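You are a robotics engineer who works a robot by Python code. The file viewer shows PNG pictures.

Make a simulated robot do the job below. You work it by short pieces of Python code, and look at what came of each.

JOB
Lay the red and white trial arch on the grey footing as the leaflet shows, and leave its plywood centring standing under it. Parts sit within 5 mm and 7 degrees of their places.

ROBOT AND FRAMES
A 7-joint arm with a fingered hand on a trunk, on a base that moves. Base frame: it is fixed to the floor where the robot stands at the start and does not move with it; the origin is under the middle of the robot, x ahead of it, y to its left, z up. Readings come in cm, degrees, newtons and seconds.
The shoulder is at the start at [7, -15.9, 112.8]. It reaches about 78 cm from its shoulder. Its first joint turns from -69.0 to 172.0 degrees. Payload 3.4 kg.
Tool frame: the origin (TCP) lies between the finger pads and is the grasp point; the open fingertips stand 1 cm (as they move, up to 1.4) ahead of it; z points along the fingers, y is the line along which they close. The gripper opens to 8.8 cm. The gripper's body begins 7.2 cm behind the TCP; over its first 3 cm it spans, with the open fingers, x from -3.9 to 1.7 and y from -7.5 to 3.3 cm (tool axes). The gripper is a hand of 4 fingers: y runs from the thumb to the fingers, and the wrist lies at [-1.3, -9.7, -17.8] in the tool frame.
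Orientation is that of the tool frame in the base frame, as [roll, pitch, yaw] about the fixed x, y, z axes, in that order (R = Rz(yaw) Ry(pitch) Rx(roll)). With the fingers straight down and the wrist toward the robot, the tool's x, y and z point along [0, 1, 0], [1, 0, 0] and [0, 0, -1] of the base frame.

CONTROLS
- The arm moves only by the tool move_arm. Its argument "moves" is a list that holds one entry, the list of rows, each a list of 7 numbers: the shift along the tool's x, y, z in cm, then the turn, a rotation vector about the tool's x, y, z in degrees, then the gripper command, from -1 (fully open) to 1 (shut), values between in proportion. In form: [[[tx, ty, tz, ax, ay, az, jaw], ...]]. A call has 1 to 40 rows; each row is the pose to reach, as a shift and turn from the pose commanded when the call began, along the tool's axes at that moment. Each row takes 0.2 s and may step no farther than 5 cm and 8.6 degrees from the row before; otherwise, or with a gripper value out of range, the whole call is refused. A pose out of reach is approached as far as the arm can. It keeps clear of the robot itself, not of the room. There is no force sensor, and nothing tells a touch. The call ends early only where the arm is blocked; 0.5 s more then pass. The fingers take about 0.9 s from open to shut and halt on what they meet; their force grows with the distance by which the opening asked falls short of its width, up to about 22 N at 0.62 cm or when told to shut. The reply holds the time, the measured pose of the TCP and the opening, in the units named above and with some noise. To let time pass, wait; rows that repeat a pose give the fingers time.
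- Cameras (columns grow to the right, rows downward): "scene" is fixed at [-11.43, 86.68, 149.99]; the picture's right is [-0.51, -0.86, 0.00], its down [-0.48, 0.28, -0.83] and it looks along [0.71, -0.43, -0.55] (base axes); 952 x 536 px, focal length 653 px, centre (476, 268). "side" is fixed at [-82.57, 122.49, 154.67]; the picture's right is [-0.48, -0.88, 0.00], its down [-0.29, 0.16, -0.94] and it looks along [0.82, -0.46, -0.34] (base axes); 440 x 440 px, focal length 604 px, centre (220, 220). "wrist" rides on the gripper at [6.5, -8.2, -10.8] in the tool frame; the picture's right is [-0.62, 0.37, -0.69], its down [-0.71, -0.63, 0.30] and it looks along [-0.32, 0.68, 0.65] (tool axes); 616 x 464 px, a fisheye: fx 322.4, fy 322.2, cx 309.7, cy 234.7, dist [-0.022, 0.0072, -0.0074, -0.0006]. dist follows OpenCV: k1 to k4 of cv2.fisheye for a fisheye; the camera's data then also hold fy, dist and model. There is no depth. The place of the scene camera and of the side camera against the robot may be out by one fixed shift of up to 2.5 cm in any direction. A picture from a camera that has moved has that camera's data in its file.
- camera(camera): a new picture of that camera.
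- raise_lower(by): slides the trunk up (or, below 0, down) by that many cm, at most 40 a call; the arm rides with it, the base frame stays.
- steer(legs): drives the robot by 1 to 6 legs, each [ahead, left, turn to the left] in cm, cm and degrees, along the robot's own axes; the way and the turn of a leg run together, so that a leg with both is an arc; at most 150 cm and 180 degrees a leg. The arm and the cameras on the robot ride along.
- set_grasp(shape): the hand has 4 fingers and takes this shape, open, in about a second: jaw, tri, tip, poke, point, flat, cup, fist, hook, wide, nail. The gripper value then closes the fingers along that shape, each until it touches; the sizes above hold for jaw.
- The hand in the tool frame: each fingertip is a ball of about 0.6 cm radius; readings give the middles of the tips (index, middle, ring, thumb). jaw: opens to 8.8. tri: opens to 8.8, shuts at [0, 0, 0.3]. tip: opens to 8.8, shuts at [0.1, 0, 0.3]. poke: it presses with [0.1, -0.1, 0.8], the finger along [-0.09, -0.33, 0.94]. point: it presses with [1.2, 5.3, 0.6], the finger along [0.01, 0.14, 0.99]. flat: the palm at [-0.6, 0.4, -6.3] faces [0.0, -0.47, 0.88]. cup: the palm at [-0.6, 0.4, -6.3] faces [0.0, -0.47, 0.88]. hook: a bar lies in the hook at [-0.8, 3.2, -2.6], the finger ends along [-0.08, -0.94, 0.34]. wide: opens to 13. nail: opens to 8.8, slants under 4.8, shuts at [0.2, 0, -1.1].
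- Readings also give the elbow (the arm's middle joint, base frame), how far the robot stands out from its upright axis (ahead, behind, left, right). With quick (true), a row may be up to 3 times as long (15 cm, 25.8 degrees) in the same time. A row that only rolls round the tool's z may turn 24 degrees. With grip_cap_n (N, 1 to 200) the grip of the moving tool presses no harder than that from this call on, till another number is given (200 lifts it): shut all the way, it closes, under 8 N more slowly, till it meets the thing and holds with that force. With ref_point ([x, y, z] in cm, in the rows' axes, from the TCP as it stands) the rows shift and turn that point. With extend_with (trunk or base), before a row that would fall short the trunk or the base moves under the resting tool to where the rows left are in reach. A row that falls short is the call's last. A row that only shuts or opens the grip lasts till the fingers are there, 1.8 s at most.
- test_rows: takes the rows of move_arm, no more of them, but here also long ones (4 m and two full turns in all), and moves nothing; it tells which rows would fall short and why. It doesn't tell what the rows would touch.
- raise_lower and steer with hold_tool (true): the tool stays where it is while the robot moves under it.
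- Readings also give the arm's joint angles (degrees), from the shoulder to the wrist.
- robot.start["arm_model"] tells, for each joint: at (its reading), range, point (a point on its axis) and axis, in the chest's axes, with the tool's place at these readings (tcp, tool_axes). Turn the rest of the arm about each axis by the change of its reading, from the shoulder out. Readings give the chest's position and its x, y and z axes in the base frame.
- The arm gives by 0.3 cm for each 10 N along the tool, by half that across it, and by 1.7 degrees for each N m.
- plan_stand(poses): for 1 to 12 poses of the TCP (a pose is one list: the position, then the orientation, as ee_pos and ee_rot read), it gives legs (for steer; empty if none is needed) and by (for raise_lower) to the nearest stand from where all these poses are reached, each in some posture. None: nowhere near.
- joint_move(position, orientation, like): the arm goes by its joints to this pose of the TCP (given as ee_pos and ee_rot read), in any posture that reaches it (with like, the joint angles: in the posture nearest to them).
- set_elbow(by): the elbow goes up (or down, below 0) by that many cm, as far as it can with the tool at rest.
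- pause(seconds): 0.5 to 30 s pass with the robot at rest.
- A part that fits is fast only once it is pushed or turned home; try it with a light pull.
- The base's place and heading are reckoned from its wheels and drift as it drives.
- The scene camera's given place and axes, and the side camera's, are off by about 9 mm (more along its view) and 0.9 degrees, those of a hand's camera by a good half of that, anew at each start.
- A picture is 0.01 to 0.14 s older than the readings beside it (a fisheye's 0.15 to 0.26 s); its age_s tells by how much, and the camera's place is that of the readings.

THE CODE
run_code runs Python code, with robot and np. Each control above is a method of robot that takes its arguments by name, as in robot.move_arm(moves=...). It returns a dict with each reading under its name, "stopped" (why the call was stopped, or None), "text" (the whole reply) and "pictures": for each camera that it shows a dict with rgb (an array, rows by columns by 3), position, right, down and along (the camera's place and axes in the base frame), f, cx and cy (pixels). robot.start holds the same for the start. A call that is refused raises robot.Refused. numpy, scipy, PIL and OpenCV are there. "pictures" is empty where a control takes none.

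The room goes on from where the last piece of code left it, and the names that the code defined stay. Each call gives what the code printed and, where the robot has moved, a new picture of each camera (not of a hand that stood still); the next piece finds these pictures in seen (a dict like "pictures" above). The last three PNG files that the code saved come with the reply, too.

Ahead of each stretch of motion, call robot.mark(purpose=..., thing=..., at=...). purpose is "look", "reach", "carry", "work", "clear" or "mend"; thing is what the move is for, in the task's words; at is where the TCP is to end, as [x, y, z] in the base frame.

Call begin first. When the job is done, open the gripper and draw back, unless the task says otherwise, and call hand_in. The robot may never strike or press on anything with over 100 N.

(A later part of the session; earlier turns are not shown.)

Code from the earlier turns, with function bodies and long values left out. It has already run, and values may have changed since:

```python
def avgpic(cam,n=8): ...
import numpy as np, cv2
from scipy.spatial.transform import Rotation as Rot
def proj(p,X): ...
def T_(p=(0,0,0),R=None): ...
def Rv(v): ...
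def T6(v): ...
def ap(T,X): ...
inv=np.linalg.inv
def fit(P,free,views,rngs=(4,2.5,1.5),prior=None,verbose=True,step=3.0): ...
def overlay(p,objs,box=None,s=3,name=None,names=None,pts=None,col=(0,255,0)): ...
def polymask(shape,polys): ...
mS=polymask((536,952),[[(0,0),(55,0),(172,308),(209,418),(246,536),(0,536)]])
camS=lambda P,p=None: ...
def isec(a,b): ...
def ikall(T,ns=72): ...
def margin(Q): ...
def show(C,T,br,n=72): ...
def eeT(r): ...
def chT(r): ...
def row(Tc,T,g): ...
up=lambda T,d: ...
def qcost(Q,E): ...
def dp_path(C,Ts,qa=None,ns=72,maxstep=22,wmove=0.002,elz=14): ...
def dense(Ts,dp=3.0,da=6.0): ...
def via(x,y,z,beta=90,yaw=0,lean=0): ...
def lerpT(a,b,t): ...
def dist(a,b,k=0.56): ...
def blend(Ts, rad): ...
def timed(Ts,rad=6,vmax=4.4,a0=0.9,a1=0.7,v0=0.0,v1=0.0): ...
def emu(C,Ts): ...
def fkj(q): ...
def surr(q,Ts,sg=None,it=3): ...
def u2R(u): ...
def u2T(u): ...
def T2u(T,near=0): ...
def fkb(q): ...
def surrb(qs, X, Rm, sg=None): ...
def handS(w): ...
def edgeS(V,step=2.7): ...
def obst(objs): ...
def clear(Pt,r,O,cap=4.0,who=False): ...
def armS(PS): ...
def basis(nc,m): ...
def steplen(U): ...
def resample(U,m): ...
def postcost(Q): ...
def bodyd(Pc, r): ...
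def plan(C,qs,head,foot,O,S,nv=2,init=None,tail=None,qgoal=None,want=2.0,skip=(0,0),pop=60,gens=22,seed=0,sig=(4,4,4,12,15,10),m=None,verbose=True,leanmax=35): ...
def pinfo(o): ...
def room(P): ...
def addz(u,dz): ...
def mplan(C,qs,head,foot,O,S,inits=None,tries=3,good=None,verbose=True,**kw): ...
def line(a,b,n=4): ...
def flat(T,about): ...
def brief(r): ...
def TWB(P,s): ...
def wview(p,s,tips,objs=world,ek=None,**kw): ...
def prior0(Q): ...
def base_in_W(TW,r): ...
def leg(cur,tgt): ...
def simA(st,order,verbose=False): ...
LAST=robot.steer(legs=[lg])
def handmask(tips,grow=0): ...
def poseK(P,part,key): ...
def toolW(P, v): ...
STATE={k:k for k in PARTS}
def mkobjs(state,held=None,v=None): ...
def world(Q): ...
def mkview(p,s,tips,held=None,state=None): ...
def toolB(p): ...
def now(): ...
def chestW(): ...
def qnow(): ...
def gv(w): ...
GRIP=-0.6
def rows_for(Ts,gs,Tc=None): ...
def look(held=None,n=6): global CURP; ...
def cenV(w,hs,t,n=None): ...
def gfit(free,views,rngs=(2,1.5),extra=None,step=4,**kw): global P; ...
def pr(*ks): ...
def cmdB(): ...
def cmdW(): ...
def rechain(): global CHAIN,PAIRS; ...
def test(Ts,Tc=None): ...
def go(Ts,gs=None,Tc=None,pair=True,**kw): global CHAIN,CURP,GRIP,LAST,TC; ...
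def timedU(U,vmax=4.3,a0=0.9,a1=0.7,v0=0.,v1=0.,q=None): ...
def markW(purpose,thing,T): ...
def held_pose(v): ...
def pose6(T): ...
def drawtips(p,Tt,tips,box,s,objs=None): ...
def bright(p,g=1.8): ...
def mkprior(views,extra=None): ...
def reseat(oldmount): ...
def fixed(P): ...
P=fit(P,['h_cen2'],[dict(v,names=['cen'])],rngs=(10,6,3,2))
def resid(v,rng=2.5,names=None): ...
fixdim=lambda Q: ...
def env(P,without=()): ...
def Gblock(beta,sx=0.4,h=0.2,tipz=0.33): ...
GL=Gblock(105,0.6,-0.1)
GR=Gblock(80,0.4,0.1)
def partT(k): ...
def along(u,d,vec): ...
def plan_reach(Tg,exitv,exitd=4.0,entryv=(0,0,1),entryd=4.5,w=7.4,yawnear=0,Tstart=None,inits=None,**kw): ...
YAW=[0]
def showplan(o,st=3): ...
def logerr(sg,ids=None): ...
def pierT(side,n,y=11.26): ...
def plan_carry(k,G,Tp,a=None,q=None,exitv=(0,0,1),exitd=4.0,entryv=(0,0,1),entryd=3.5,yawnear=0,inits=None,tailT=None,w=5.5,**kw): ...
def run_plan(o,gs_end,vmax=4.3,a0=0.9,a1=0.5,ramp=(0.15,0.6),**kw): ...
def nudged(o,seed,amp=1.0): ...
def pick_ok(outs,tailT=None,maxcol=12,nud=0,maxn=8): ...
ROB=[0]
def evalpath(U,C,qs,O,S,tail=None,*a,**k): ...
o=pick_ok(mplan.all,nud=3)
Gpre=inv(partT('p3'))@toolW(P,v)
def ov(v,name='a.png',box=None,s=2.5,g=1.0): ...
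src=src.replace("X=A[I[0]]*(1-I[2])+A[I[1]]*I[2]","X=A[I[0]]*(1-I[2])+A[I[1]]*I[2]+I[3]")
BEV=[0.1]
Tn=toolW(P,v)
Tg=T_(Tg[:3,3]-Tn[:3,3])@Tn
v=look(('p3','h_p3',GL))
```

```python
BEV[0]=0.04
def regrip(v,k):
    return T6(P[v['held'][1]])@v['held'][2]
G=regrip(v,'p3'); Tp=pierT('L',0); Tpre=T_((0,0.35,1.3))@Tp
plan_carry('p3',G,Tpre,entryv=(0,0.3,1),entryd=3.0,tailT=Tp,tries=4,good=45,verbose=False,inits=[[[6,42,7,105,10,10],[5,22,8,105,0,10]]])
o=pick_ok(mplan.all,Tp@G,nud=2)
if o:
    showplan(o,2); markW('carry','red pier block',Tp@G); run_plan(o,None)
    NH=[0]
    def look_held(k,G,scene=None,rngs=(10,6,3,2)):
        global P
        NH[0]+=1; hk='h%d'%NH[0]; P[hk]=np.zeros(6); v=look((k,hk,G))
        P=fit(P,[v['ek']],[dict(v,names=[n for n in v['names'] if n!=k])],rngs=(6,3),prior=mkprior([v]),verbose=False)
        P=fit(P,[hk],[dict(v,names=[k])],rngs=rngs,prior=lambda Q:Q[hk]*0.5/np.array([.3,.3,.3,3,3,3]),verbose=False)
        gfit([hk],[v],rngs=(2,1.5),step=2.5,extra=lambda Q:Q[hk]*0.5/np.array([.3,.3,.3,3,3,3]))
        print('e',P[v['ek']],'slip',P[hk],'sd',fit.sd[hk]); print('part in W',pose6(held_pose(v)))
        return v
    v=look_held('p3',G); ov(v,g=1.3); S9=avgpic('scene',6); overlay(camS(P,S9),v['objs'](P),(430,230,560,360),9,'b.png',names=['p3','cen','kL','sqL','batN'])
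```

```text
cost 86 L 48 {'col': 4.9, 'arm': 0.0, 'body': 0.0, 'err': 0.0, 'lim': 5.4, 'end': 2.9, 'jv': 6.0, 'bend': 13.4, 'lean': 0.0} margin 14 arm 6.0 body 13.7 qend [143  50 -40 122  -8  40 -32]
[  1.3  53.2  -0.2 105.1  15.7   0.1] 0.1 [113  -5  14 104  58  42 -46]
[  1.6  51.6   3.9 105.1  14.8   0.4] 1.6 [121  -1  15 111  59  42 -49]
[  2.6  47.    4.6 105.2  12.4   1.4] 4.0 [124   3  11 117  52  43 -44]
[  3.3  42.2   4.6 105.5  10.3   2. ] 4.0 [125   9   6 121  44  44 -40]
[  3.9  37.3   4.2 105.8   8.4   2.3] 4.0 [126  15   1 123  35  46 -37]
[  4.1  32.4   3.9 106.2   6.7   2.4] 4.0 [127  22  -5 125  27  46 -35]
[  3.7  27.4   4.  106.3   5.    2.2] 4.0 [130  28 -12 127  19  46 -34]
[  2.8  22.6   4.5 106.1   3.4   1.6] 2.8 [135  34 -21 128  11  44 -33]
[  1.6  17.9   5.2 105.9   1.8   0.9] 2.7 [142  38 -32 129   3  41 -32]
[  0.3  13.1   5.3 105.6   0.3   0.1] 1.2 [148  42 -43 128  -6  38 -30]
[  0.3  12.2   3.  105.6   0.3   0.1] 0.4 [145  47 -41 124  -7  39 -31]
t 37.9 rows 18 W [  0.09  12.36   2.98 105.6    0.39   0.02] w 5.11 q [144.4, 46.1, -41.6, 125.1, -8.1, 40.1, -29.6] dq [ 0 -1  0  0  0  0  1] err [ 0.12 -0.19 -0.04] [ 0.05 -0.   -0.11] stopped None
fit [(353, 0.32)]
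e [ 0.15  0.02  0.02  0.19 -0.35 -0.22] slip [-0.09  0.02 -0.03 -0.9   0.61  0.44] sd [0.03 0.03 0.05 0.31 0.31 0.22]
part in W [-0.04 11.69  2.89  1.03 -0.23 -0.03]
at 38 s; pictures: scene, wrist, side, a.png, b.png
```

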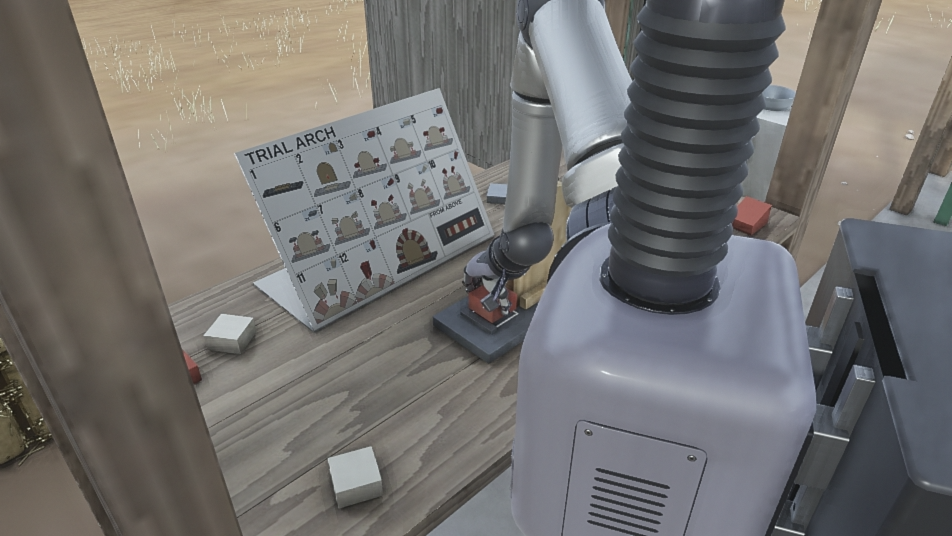

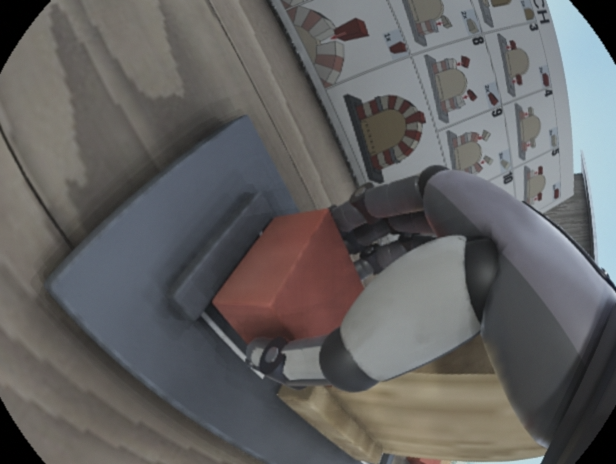

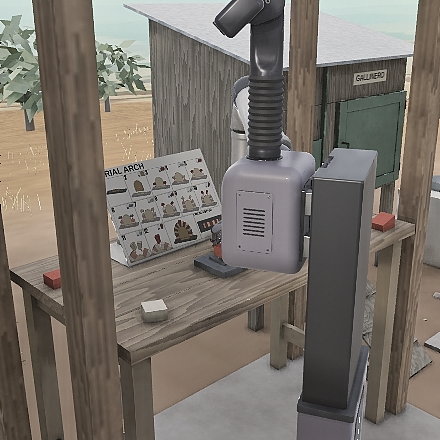

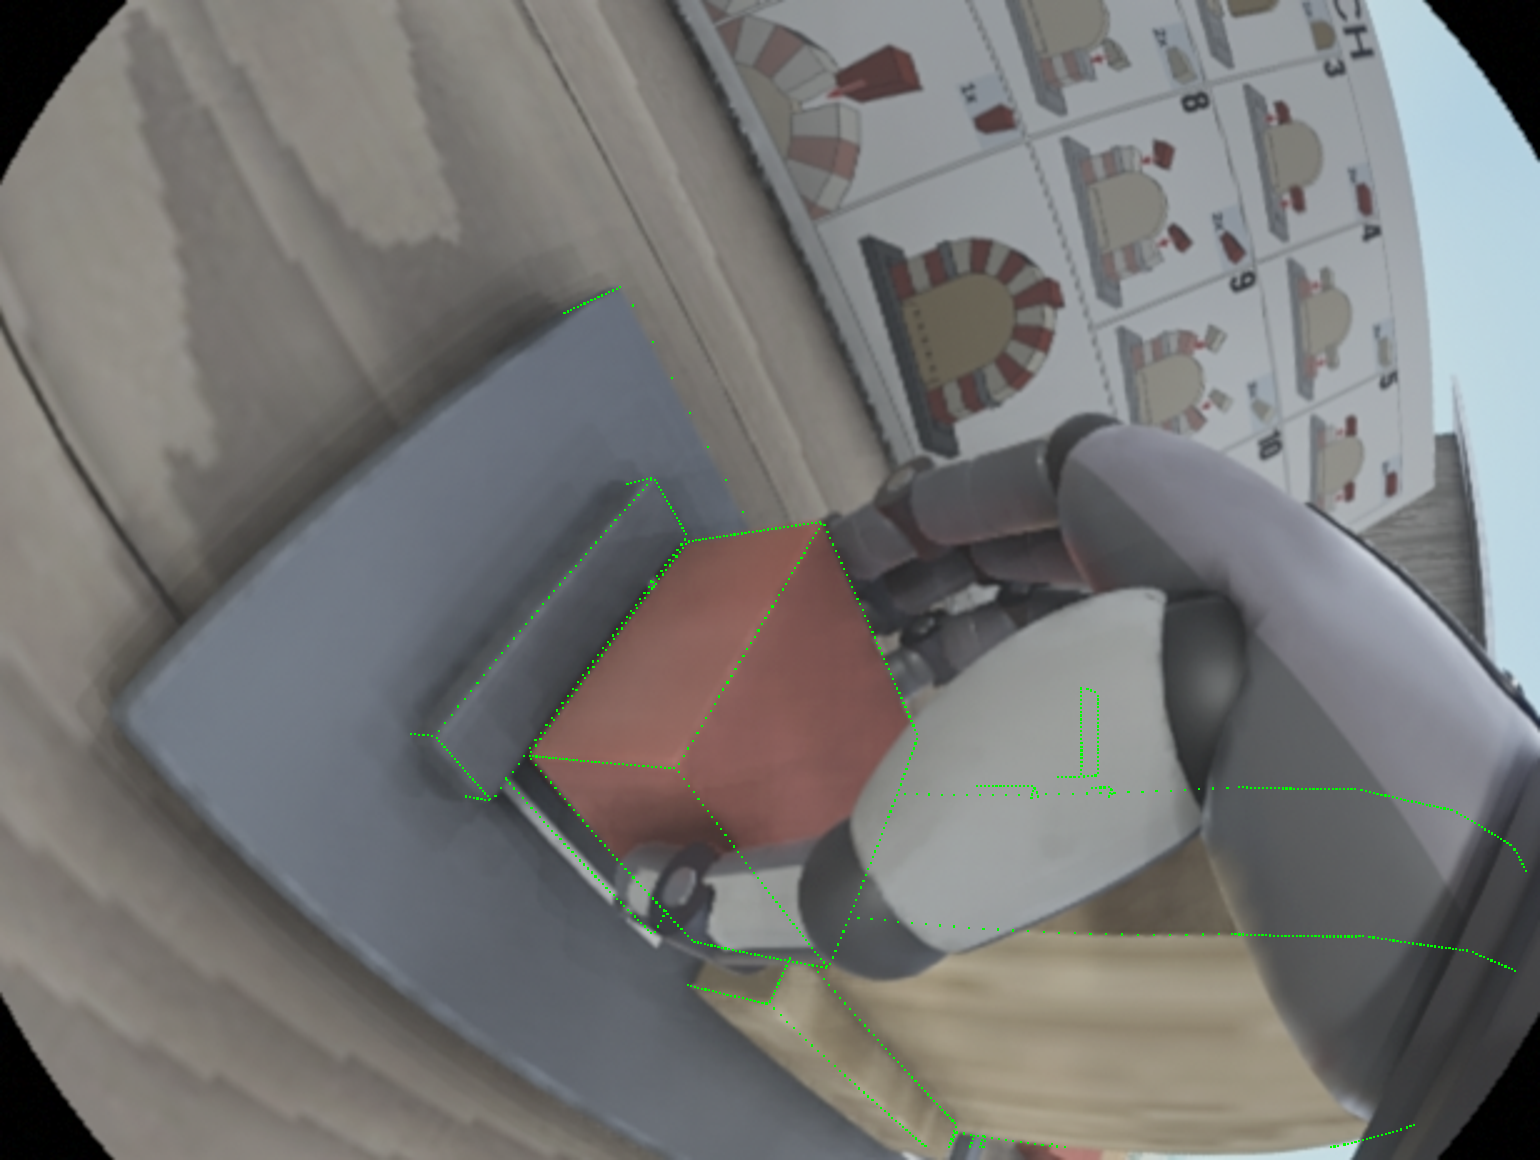

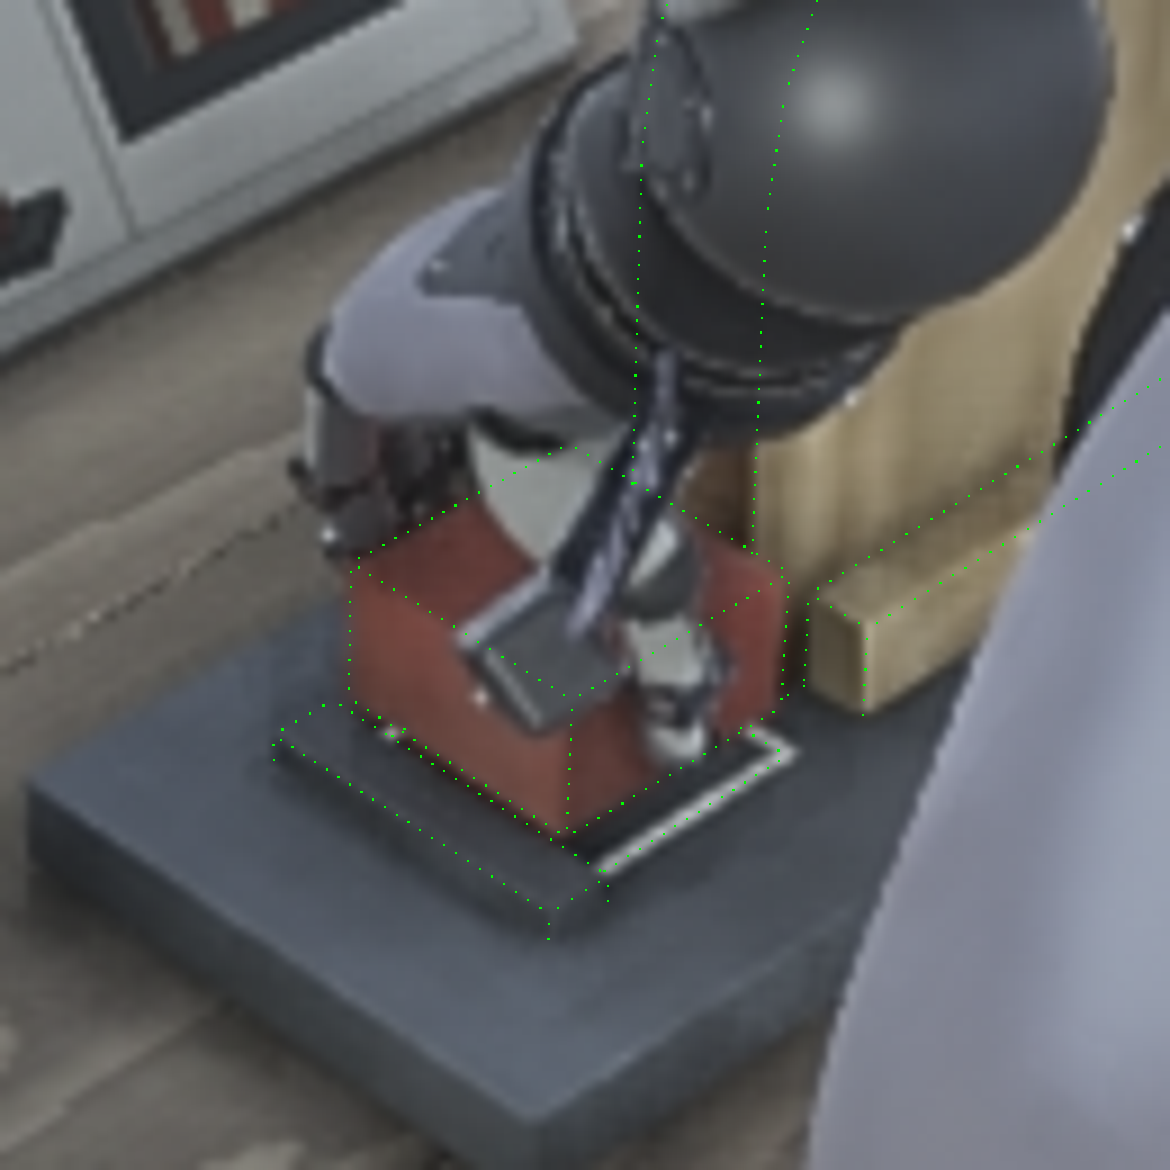

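```python
src=src.replace("if cs[f1]>0 and cs[f2]>0 and min(cs[f1],cs[f2])<0.12: continue","if cs[f1]>0 and cs[f2]>0 and min(cs[f1],cs[f2])<0.12 and not (k=='foot' and np.linalg.norm(V.mean(0)-o)<40 and min(V[i,2],V[j,2])>-0.1): continue")
src=src.replace("""    isq=np.array([x[0].startswith('sq') for x in S]); g[isq]=np.maximum(-gaussian_filter1d(pr[isq].mean(2),3.0,axis=1,order=2)*16,0) if isq.any() else g[isq]
""","""    for nm_ in ('sqL','sqR'):
        isq=np.array([x[0]==nm_ for x in S])
        if isq.any():
            sq_=max(0.75,0.45*0.25*p['f']/np.linalg.norm(objs[nm_].mean(0)-p['position'])); g[isq]=np.maximum(-gaussian_filter1d(pr[isq].mean(2),sq_*4,axis=1,order=2,mode='nearest')*16*sq_/0.75,0)
""")
src=src.replace("s=np.arange(-rng*1.3-1.5,rng*1.3+1.51,0.25)","s=np.arange(-rng*1.3-5,rng*1.3+5.01,0.25)")
open('lib2.py','w').write(src); exec(src)
def sphmask(p,Tt,q=None,w=5.5,grow=1.0):
    m=np.zeros(p['rgb'].shape[:2],np.uint8); S=handS(w); X=ap(Tt,S[:,:3]); R_=S[:,3].copy(); R_[-4:]=[3.5,4.2,1.9,1.0]
    # fill in between the spheres of each finger
    ch=[(0,1),(1,2),(2,3),(4,5),(5,6),(6,7),(8,9),(9,10),(10,11),(12,13),(13,14),(14,15),(15,16),(3,16),(11,17),(16,18),(17,18),(18,19),(20,21),(21,18)]
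    pts=[(X[a]*(1-t)+X[b]*t,R_[a]*(1-t)+R_[b]*t) for a,b in ch for t in np.linspace(0,1,6)]
    if q is not None:
        ps=ap(chestW(),fkj(np.array(q))[3])
        pts+=[(ps[1]*(1-t)+ps[3]*t,5.5) for t in np.linspace(0,1,14)]+[(ps[3]*(1-t)+ps[5]*t,5.5-1.8*t) for t in np.linspace(0,1,16)]+[(ps[1],7.5)]
    for x,r in pts:
        dd=(x-p['position'])@p['along']
        if dd>5: u=proj(p,x); cv2.circle(m,(int(u[0]),int(u[1])),int(r*p['f']/dd*1.03+grow+0.5),1,-1)
    return m>0
BODYMASK=polymask((536,952),[[(508,536),(512,350),(541,280),(556,240),(600,215),(610,0),(952,0),(952,536)]])
def sceneview(v,names=None):
    p=avgpic('scene',6); vs=dict(cam=lambda Q:camS(Q,p),objs=v['objs'],names=names or v['names'],p=p)
    vs['mask']=mS|BODYMASK|sphmask(camS(P,p),toolW(P,v),qnow(),LAST['gripper_width']); return vs
hk=v['held'][1]; hprior=lambda hk:(lambda Q:Q[hk]*0.5/np.array([.3,.3,.3,3,3,3]))
gfit([hk],[v],rngs=(4,2.5,2),step=2.5,extra=hprior(hk)); print('wrist',pose6(held_pose(v)),P[v['ek']])
vs=sceneview(v,['p3']); Q=fit(P,[hk],[vs],rngs=(2,1.5),step=1.5,prior=lambda Q:(Q[hk]-P[hk])*0.5/np.array([.2,.2,.2,1,1,1])); print('scene',pose6(toolW(Q,v)@inv(T6(Q[hk])@v['held'][2])))
gfit([hk],[v,dict(vs,w=2)],rngs=(2,1.5),step=2,extra=hprior(hk)); print('both',pose6(held_pose(v)),P[v['ek']])
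ov(v,g=1.3,box=(30,100,480,464),s=3.3);
```

```text
fit [(427, 0.27)]
wrist [ 0.06 11.63  2.8   0.82 -0.63 -0.3 ] [ 0.03 -0.01  0.17  0.09  0.14  0.02]
fit [(23, 0.12)]
scene [ 0.09 11.62  2.76  1.01 -0.76 -0.48]
fit [(440, 0.25), (16, 0.08)]
both [ 0.07 11.63  2.8   0.87 -0.59 -0.28] [ 0.05 -0.01  0.16  0.07  0.1   0.04]
at 38 s; pictures: a.png
```

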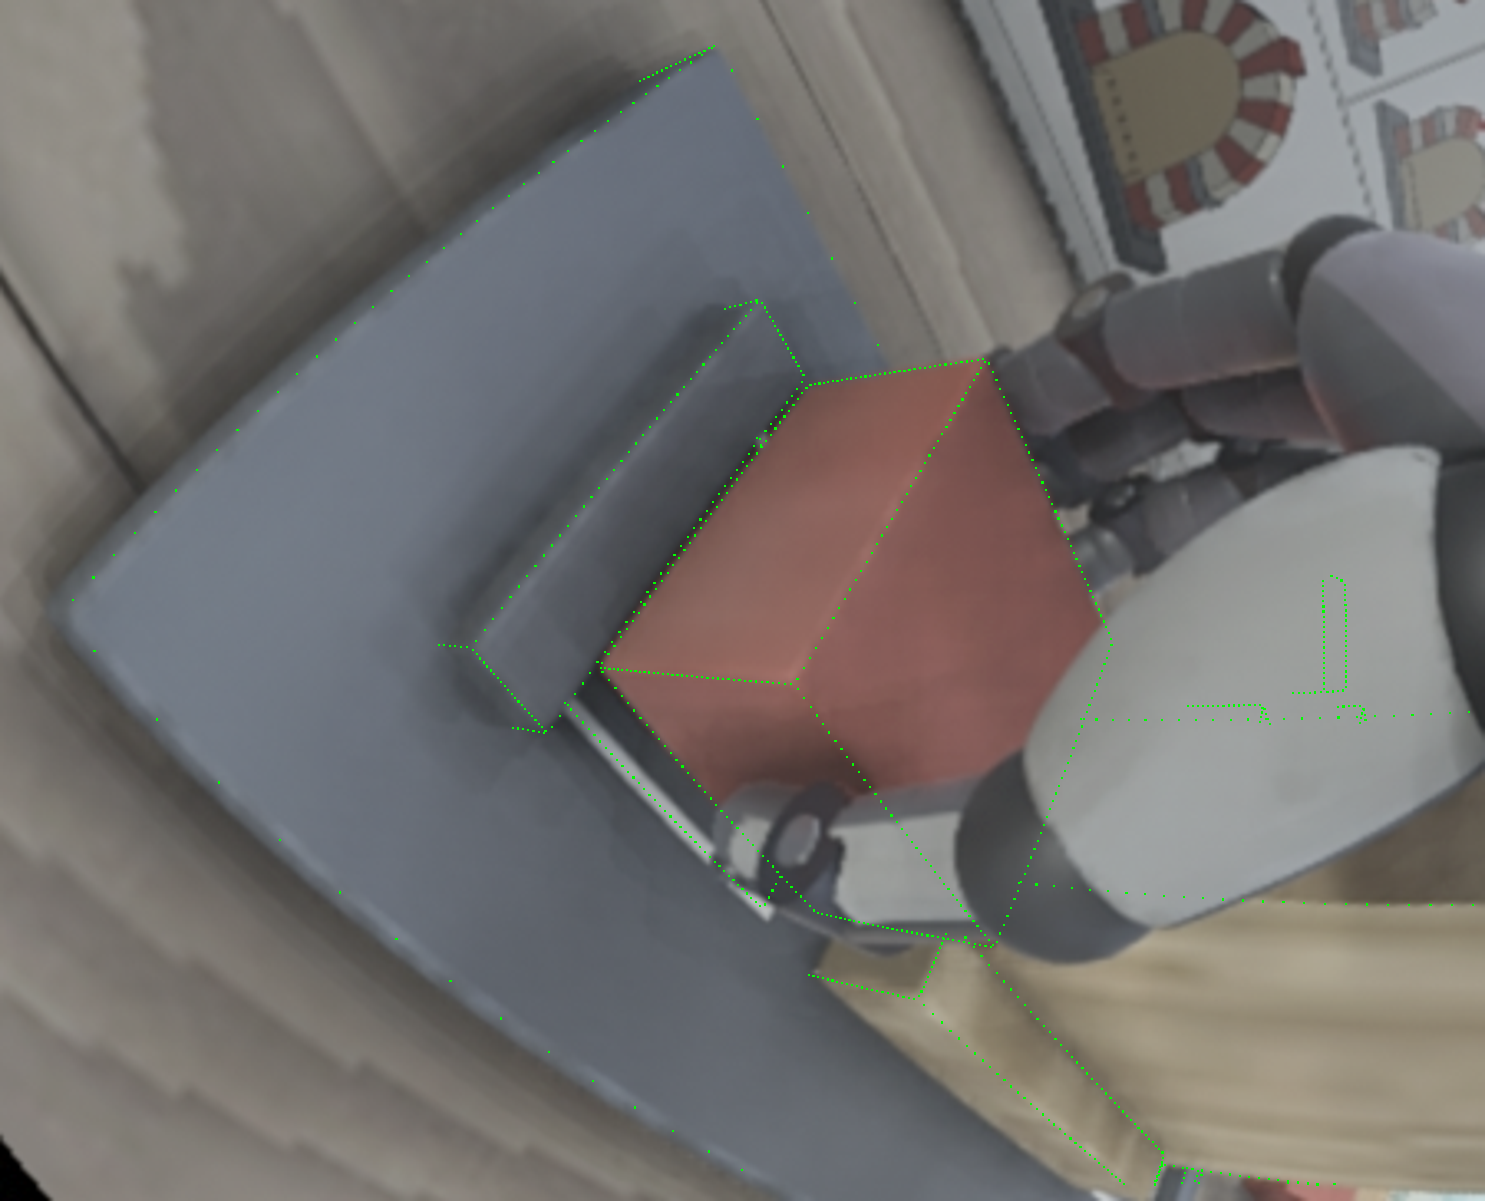

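```python
G=regrip(v,'p3'); Tn=toolW(P,v); Tp=pierT('L',0,11.27); Tg=Tp@G
Ts=[lerpT(Tn,up(Tg,1.1),0.6),up(Tg,1.1),up(Tg,0.85),up(Tg,0.45),up(Tg,0.1),up(Tg,-0.06)]
go(Ts,Tc=Tn,pair=False)
def measure(k,G,scene=True):
    global P
    NH[0]+=1; hk='h%d'%NH[0]; P[hk]=np.zeros(6); v=look((k,hk,G))
    P=fit(P,[v['ek']],[dict(v,names=[n for n in v['names'] if n!=k])],rngs=(7,4),prior=mkprior([v]),verbose=False)
    P=fit(P,[hk],[dict(v,names=[k])],rngs=(10,6,3),prior=hprior(hk),verbose=False)
    gfit([hk],[v],rngs=(2.5,2),step=2.5,extra=hprior(hk)); print('wrist',pose6(held_pose(v)),'e',P[v['ek']],'slip',P[hk])
    if scene:
        vs=sceneview(v); v['vs']=vs
        gfit([hk],[v,dict(vs,w=1.5,names=[k])],rngs=(2,1.5),step=2,extra=hprior(hk)); print('both ',pose6(held_pose(v)),'sd',fit.sd[hk])
    return v
v=measure('p3',G); ov(v,g=1.3,box=(30,100,480,464),s=3.3);
```

```text
t 39.3 rows 6 W [  0.15  11.89   1.82 106.52   0.74  -0.32] w 5.1 q [141.1, 47.6, -39.6, 123.3, -7.6, 40.9, -30.7] dq [0 0 0 0 0 0 0] err [-0.1  -0.03 -0.22] [-0.14 -0.03 -0.01] stopped None
fit [(345, 0.35)]
wrist [-0.25 11.47  1.89  0.26  0.84 -1.79] e [ 0.01 -0.05  0.05  0.01 -0.07 -0.14] slip [ 0.31 -0.21 -0.23 -0.33 -0.86  1.93]
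fit [(374, 0.35), (18, 0.62)]
both  [-0.16 11.41  1.71  1.63  1.36 -1.46] sd [0.05 0.03 0.09 0.56 0.45 0.3 ]
at 39 s; pictures: scene, wrist, side, a.png
```

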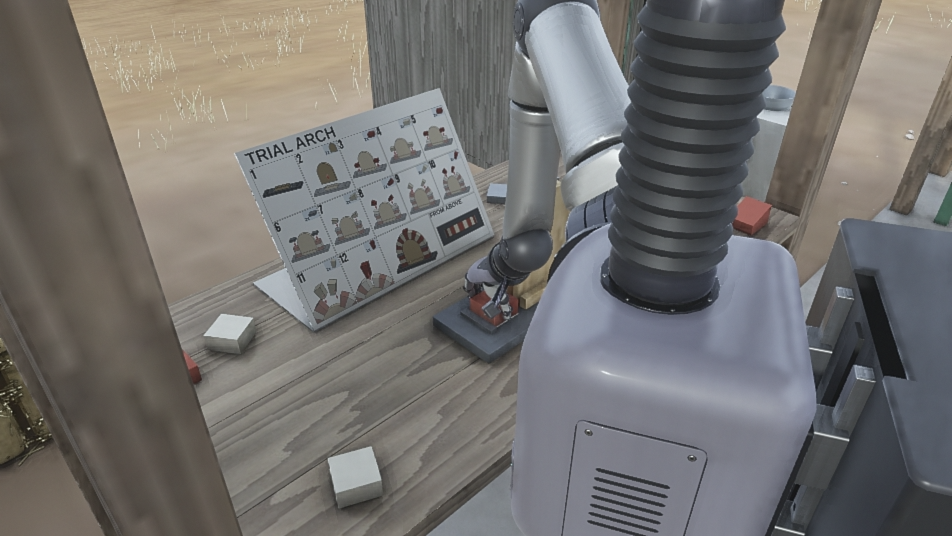

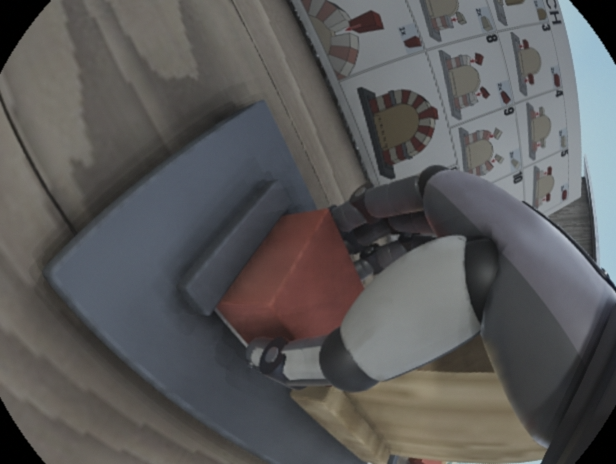

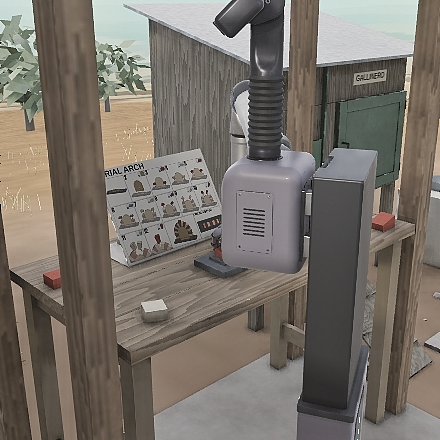

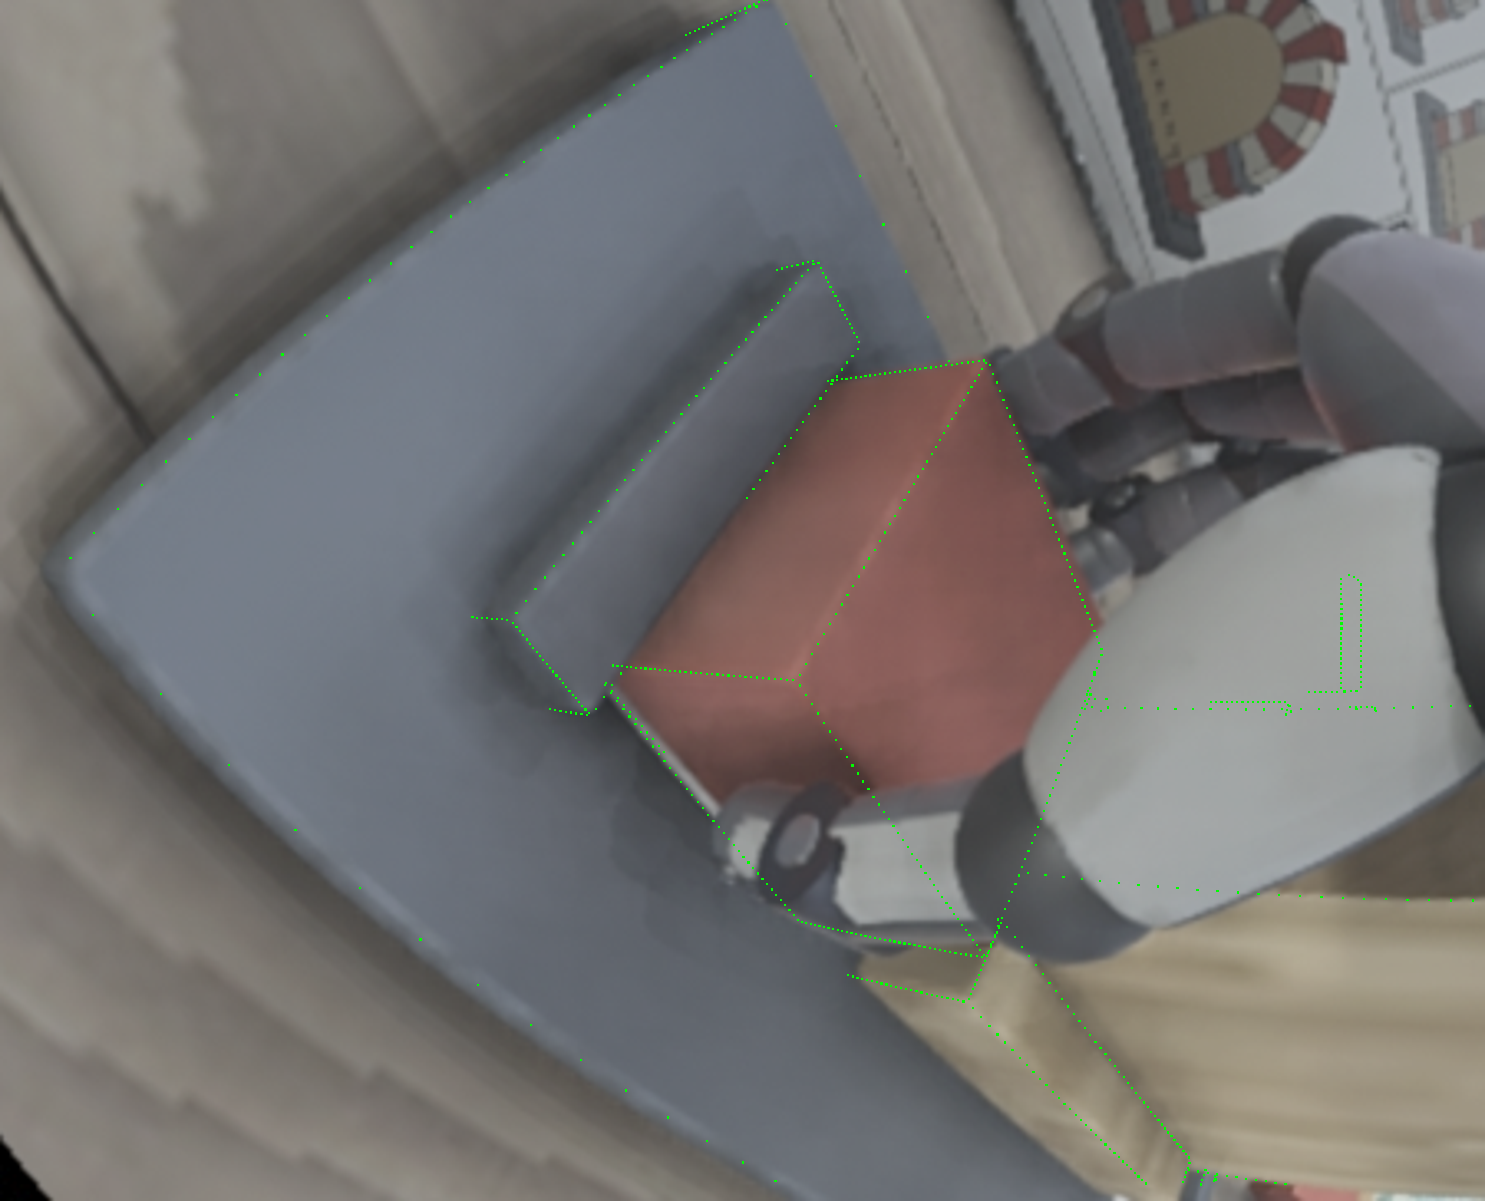

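```python
hk=v['held'][1]; P[hk]=np.zeros(6)
gfit([],[dict(v,names=[n for n in v['names'] if n not in('p3','sqL')])],rngs=(4,2.5,2),step=2.5); print('no slip',pose6(held_pose(v)),P[v['ek']])
resid(v,3,['p3']); resid(v['vs'],2,['p3','cen'])
overlay(v['vs']['cam'](P),v['objs'](P),(450,260,540,350),12,'b.png',names=['p3','cen','kL','sqL','batN']);
```

```text
fit [(280, 0.32)]
no slip [ 0.05 11.26  1.65 -0.08 -0.03  0.13] [ 0.   -0.06  0.05  0.01 -0.06 -0.13]
('p3', 0, 1) 17 shift px [ 0.26 -0.23] at [-2.7  12.64  0.17]
('p3', 1, 2) 25 shift px [ 0.08 -0.9 ] at [-2.7  13.99  1.75]
('p3', 5, 6) 16 shift px [-0.   -0.01] at [ 2.77 14.01  1.37]
('p3', 2, 3) 7 shift px [-0.04  0.03] at [-2.7  13.43  3.14]
('p3', 2, 6) 24 shift px [0.51 0.3 ] at [-1.02 14.    3.14]
('p3', 0, 1) 7 shift px [-0.17 -0.26] at [-2.69 11.37  0.17]
('p3', 3, 0) 5 shift px [-0.38 -0.02] at [-2.69  8.52  1.66]
at 39 s; pictures: b.png
```

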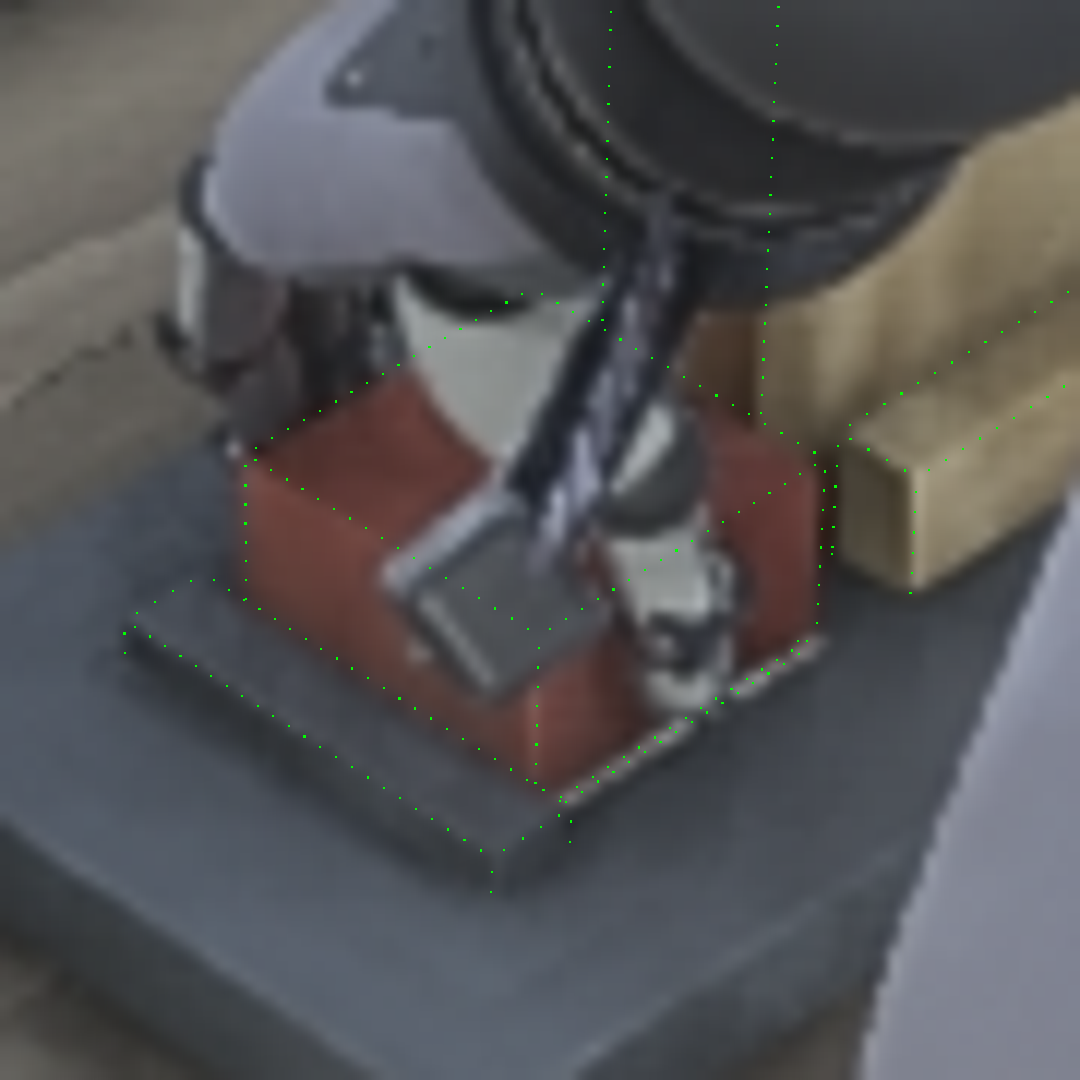

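```python
def release(k,v,dz=-0.1,w=7.3,thing='block',vec=(0,0,1),scene=True):
    global P
    Tpart=held_pose(v); Tn=toolW(P,v); markW('clear',thing,Tn); Tg=T_(np.array(vec)*dz)@Tn
    go([Tg,Tg] if dz else [Tg],[GRIP,gv(w)] if dz else [gv(w)],Tc=Tn,pair=False)
    key=k+'@'; P[key]=pose6(Tpart); STATE[k]=key; p0=P[key].copy()
    return p0
def settle_fit(k,p0,sd=(.3,.3,.1,1,1,3),scene=True,drop=()):
    global P
    key=k+'@'; v=look(); v['names']=[n for n in v['names'] if n not in drop]; sd=np.array(sd,float)
    ex=lambda Q:pose6(inv(T6(p0))@T6(Q[key]))*0+np.r_[Q[key][:3]-p0[:3],Rot.from_matrix(Rv(Q[key][3:])@Rv(p0[3:]).T).as_rotvec(degrees=True)]*0.5/sd
    P=fit(P,[v['ek']],[dict(v,names=[n for n in v['names'] if n!=k])],rngs=(6,3),prior=mkprior([v]),verbose=False)
    P=fit(P,[key],[dict(v,names=[k])],rngs=(7,4),prior=ex,verbose=False)
    vs=[dict(sceneview(v),w=1.5,names=[k])] if scene else []
    gfit([key],[v]+vs,rngs=(2.5,2),step=2,extra=ex); print('placed',k,P[key],'sd',fit.sd[key],'e',P[v['ek']]); print('tool',T2u(toolW(P,v),YAW[0])); v['vs']=vs[0] if vs else None
    return v
print('tool before',T2u(toolW(P,v)))
p0=release('p3',v,thing='red pier block'); p0[2]=1.5
v=settle_fit('p3',p0,drop=['sqL']); ov(v,g=1.3,box=(30,100,480,464),s=3.3);
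```

```text
tool before [  0.22  11.91   1.79 106.56   0.83  -0.42]
t 41.1 rows 2 W [  0.31  11.96   1.5  106.56   0.78  -0.42] w 7.27 q [140.5, 47.9, -39.1, 123.0, -7.4, 41.1, -30.9] dq [0 0 0 0 0 0 0] err [0.1  0.09 0.17] [0.01 0.01 0.05] stopped None
fit [(397, 0.29), (12, 0.24)]
placed p3 [ 0.09 11.25  1.56  0.17  0.13  0.48] sd [0.02 0.02 0.03 0.24 0.26 0.18] e [-0.16  0.09  0.03 -0.14  0.01 -0.19]
tool [  0.2   11.91   1.34 106.74   0.76  -0.56]
at 41 s; pictures: scene, wrist, side, a.png
```

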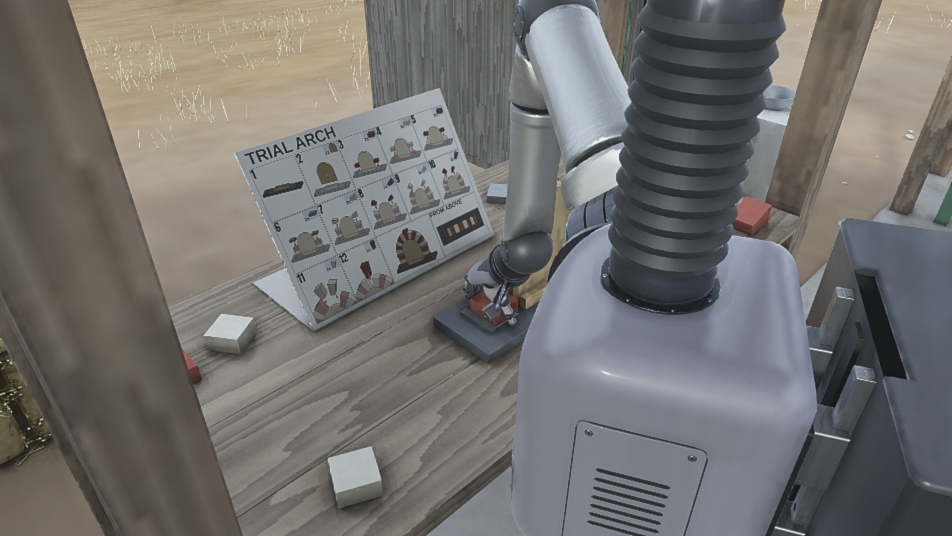

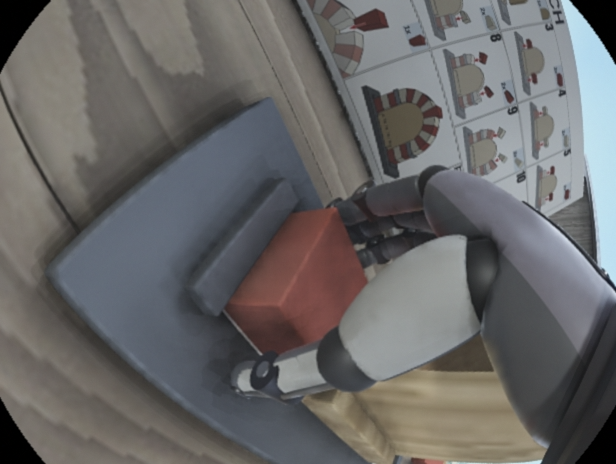

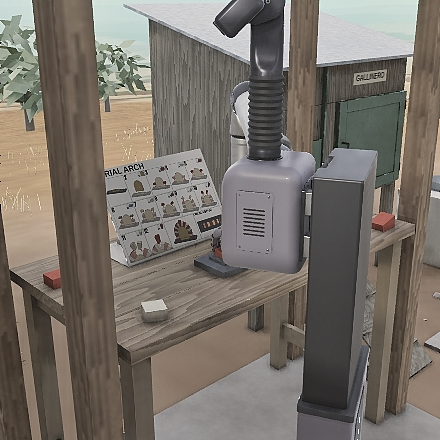

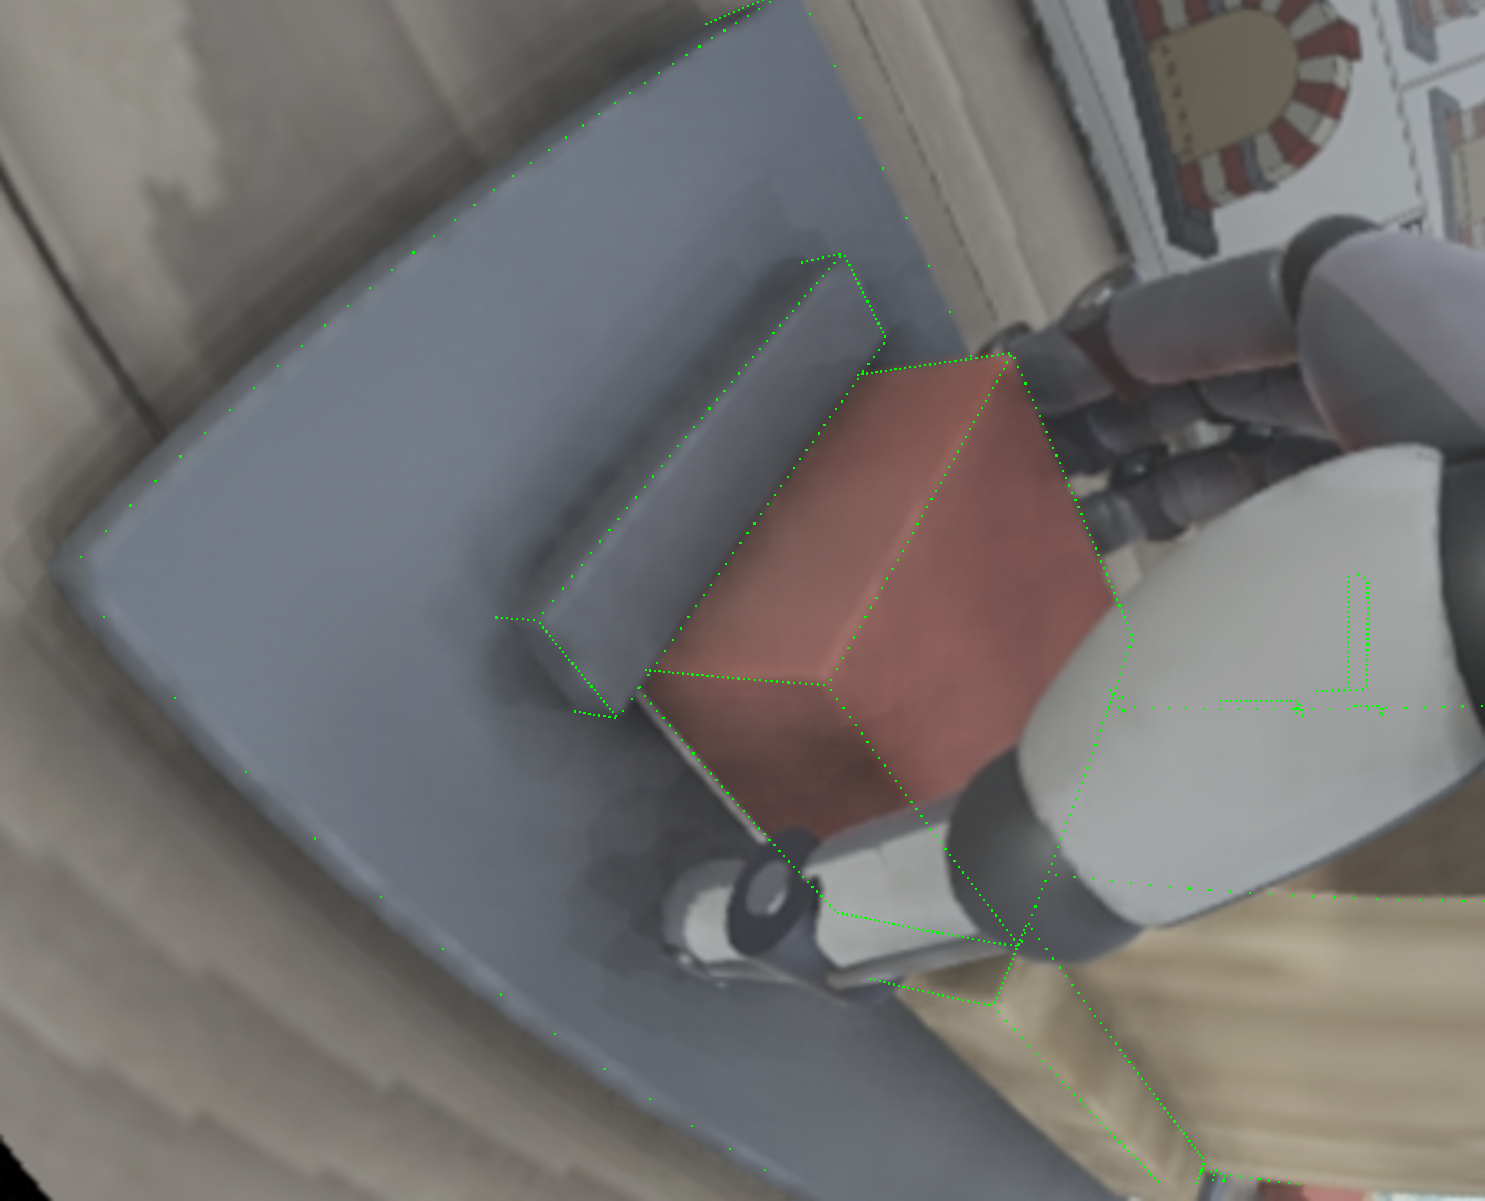

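```python
P['p3@'][2]=1.5; P['p3@'][3:5]=0
ROB[0]=3
Tg=partT('p4')@GR
plan_reach(Tg,(0,0.25,1),exitd=4.0,w=7.4,skip=(2,4.5),tries=3,good=None,verbose=False,inits=[[[6,26,8,98,0,10],[16,44,8,88,0,10]]])
o=pick_ok(mplan.all,nud=2); showplan(o,2)
Tp=pierT('R',0,11.27)
for br in (1,-1):
    Q_,E_=ikall(inv(chestW())@Tp@GR); m=np.where(Q_[:,5]*br>0,margin(Q_),-99); print(br,np.int32(Q_[m.argmax()]))
o2=plan_carry('p4',GR,T_((0,-0.35,1.3))@Tp,a=T2u(Tg),q=o['qend'],entryv=(0,-0.25,1),entryd=4,tailT=Tp,tries=4,good=None,verbose=False,inits=[[[10,30,16,90,0,20],[2,-8,28,80,0,15]],[[8,30,10,90,0,20],[-4,0,26,80,0,20]],[[12,28,12,90,20,15],[8,-6,24,80,10,10]]])
for x in mplan.all: pinfo(x)
showplan(o2,2)
```

```text
cost 89 L 60 {'col': 0.0, 'arm': 0.0, 'body': 0.0, 'err': 0.0, 'lim': 3.5, 'end': 7.2, 'jv': 7.7, 'bend': 5.0, 'lean': 0.0} margin 16 arm 6.0 body 16.2 qend [ 92  -6 -21  47  32 -10  11]
[  0.2  11.9   1.5 106.5   0.6  -0.5] 0.0 [140  48 -39 123  -7  41 -30]
[  0.5  13.1   5.  106.    0.7  -0.7] 1.1 [146  41 -42 127  -6  37 -29]
[  2.7  15.7   5.8 103.4   1.7  -2.1] 2.1 [146  38 -37 125  -2  30 -28]
[  5.   18.2   6.3 100.6   2.8  -3.5] 4.0 [145  36 -33 121   0  24 -28]
[ 7.2 20.9  6.6 97.8  3.7 -4.7] 4.0 [142  34 -28 116   3  18 -27]
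[ 9.3 23.8  7.  95.3  4.3 -5.6] 4.0 [140  31 -24 112   6  13 -25]
[11.2 26.9  7.2 93.   4.7 -6.1] 4.0 [136  29 -20 108   9   9 -23]
[12.9 30.1  7.5 90.8  4.9 -6.4] 4.0 [133  25 -16 103  12   5 -21]
[14.6 33.5  7.8 88.8  4.9 -6.4] 3.1 [130  22 -13  99  15   2 -19]
[16.1 36.9  7.9 86.9  4.7 -6.2] 2.1 [127  18 -11  94  18   0 -16]
[17.6 40.3  8.  85.1  4.5 -5.8] 3.6 [124  14  -9  88  21  -2 -13]
[19.1 43.8  7.9 83.5  4.  -5.2] 4.0 [120  10  -9  82  24  -5  -9]
[20.5 47.3  7.5 82.1  3.3 -4. ] 4.0 [115   5  -9  75  27  -7  -5]
[21.7 50.7  6.7 81.1  2.3 -2.3] 3.9 [110   0 -12  68  30  -8   0]
[22.8 53.9  5.4 80.3  1.2 -0.5] 2.8 [103  -5 -17  59  32 -10   6]
[23.2 54.9  1.9 80.   0.9  0. ] 0.9 [ 96  -6 -20  51  33 -10  10]
[23.2 54.9 -0.  80.   0.9  0. ] 0.3 [ 92  -6 -21  47  32 -10  11]
1 [114  73 -53  57 -94  60  75]
-1 [ 114   73  -53   57   85  -60 -104]
cost 126 L 97 {'col': 0.2, 'arm': 0.0, 'body': 0.0, 'err': 0.0, 'lim': 2.5, 'end': 0.7, 'jv': 14.2, 'bend': 7.8, 'lean': 0.0} margin 17 arm 5.3 body 15.4 qend [ 132   76  -61   57 -104   55   76]
cost 130 L 98 {'col': 0.2, 'arm': 0.0, 'body': 0.0, 'err': 0.0, 'lim': 1.7, 'end': 1.8, 'jv': 13.4, 'bend': 12.7, 'lean': 0.0} margin 17 arm 4.6 body 16.4 qend [113 121  53  57 -54 -47 -49]
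cost 132 L 99 {'col': 0.2, 'arm': 0.0, 'body': 0.0, 'err': 0.0, 'lim': 2.5, 'end': 0.7, 'jv': 14.9, 'bend': 11.2, 'lean': 0.0} margin 17 arm 5.4 body 16.2 qend [ 133   76  -61   57 -104   55   76]
cost 133 L 98 {'col': 0.2, 'arm': 0.0, 'body': 0.0, 'err': 0.0, 'lim': 3.0, 'end': 0.7, 'jv': 14.5, 'bend': 12.8, 'lean': 0.0} margin 17 arm 5.4 body 15.2 qend [ 134   76  -61   57 -105   55   76]
[23.2 54.9 -0.  80.   0.9  0. ] 0.0 [ 92  -5 -21  47  32 -10  11]
[22.8 53.7  3.8 80.5  0.6  1.6] 2.8 [102  -5 -16  60  31  -5   7]
[21.7 50.4  5.2 82.2 -0.1  6.4] 2.7 [109  -2 -11  74  28   7   2]
[20.6 47.   6.4 83.8 -0.9 11.3] 3.9 [115   1  -8  85  24  18   2]
[19.6 43.6  7.5 85.4 -1.6 16.2] 4.0 [118   3  -9  95  20  29   2]
[18.5 40.   8.6 87.  -2.3 20.8] 3.6 [121   6 -10 102  16  38   3]
[17.5 36.   9.6 88.3 -2.7 24.3] 3.5 [123   9 -13 109  12  46   5]
[16.5 31.7 10.7 89.3 -2.8 26.7] 4.0 [126  13 -18 114   5  51   7]
[15.7 27.2 11.6 90.  -2.6 27.8] 4.0 [129  18 -23 117  -2  54   8]
[14.9 22.6 12.5 90.4 -2.1 27.9] 4.0 [132  23 -30 118 -11  55  11]
[14.3 18.  13.3 90.6 -1.5 27.2] 4.0 [136  27 -38 116 -22  54  14]
[13.7 13.4 14.  90.5 -0.7 25.8] 4.0 [140  32 -45 113 -34  51  19]
[13.3  8.9 14.7 90.3  0.2 23.7] 2.9 [143  36 -52 108 -46  49  27]
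[12.8  4.5 15.3 90.   1.1 21.4] 2.0 [146  40 -58 100 -59  47  37]
[12.1  0.1 15.8 89.5  2.  18.8] 2.5 [146  44 -63  91 -72  48  48]
[11.2 -4.3 16.  88.9  2.7 16. ] 2.1 [144  49 -68  81 -81  51  59]
[ 9.9 -8.5 15.8 87.9  3.3 12.9] 2.5 [141  55 -71  69 -89  56  70]
[  7.9 -11.9  14.7  86.4   3.3   9.2] 3.2 [138  62 -73  57 -94  61  78]
[  5.  -12.8  12.2  84.1   2.3   5.5] 2.1 [136  66 -73  54 -97  63  80]
[  2.1 -12.5   9.2  81.7   1.    2.4] 1.5 [135  68 -72  57 -98  63  79]
[  0.  -11.9   5.6  80.    0.    0. ] 1.0 [ 133   72  -69   58 -100   61   78]
[  0.  -11.3   3.3  80.    0.    0. ] 0.4 [ 133   75  -64   57 -102   57   76]
at 41 s; pictures: scene, wrist, side
```

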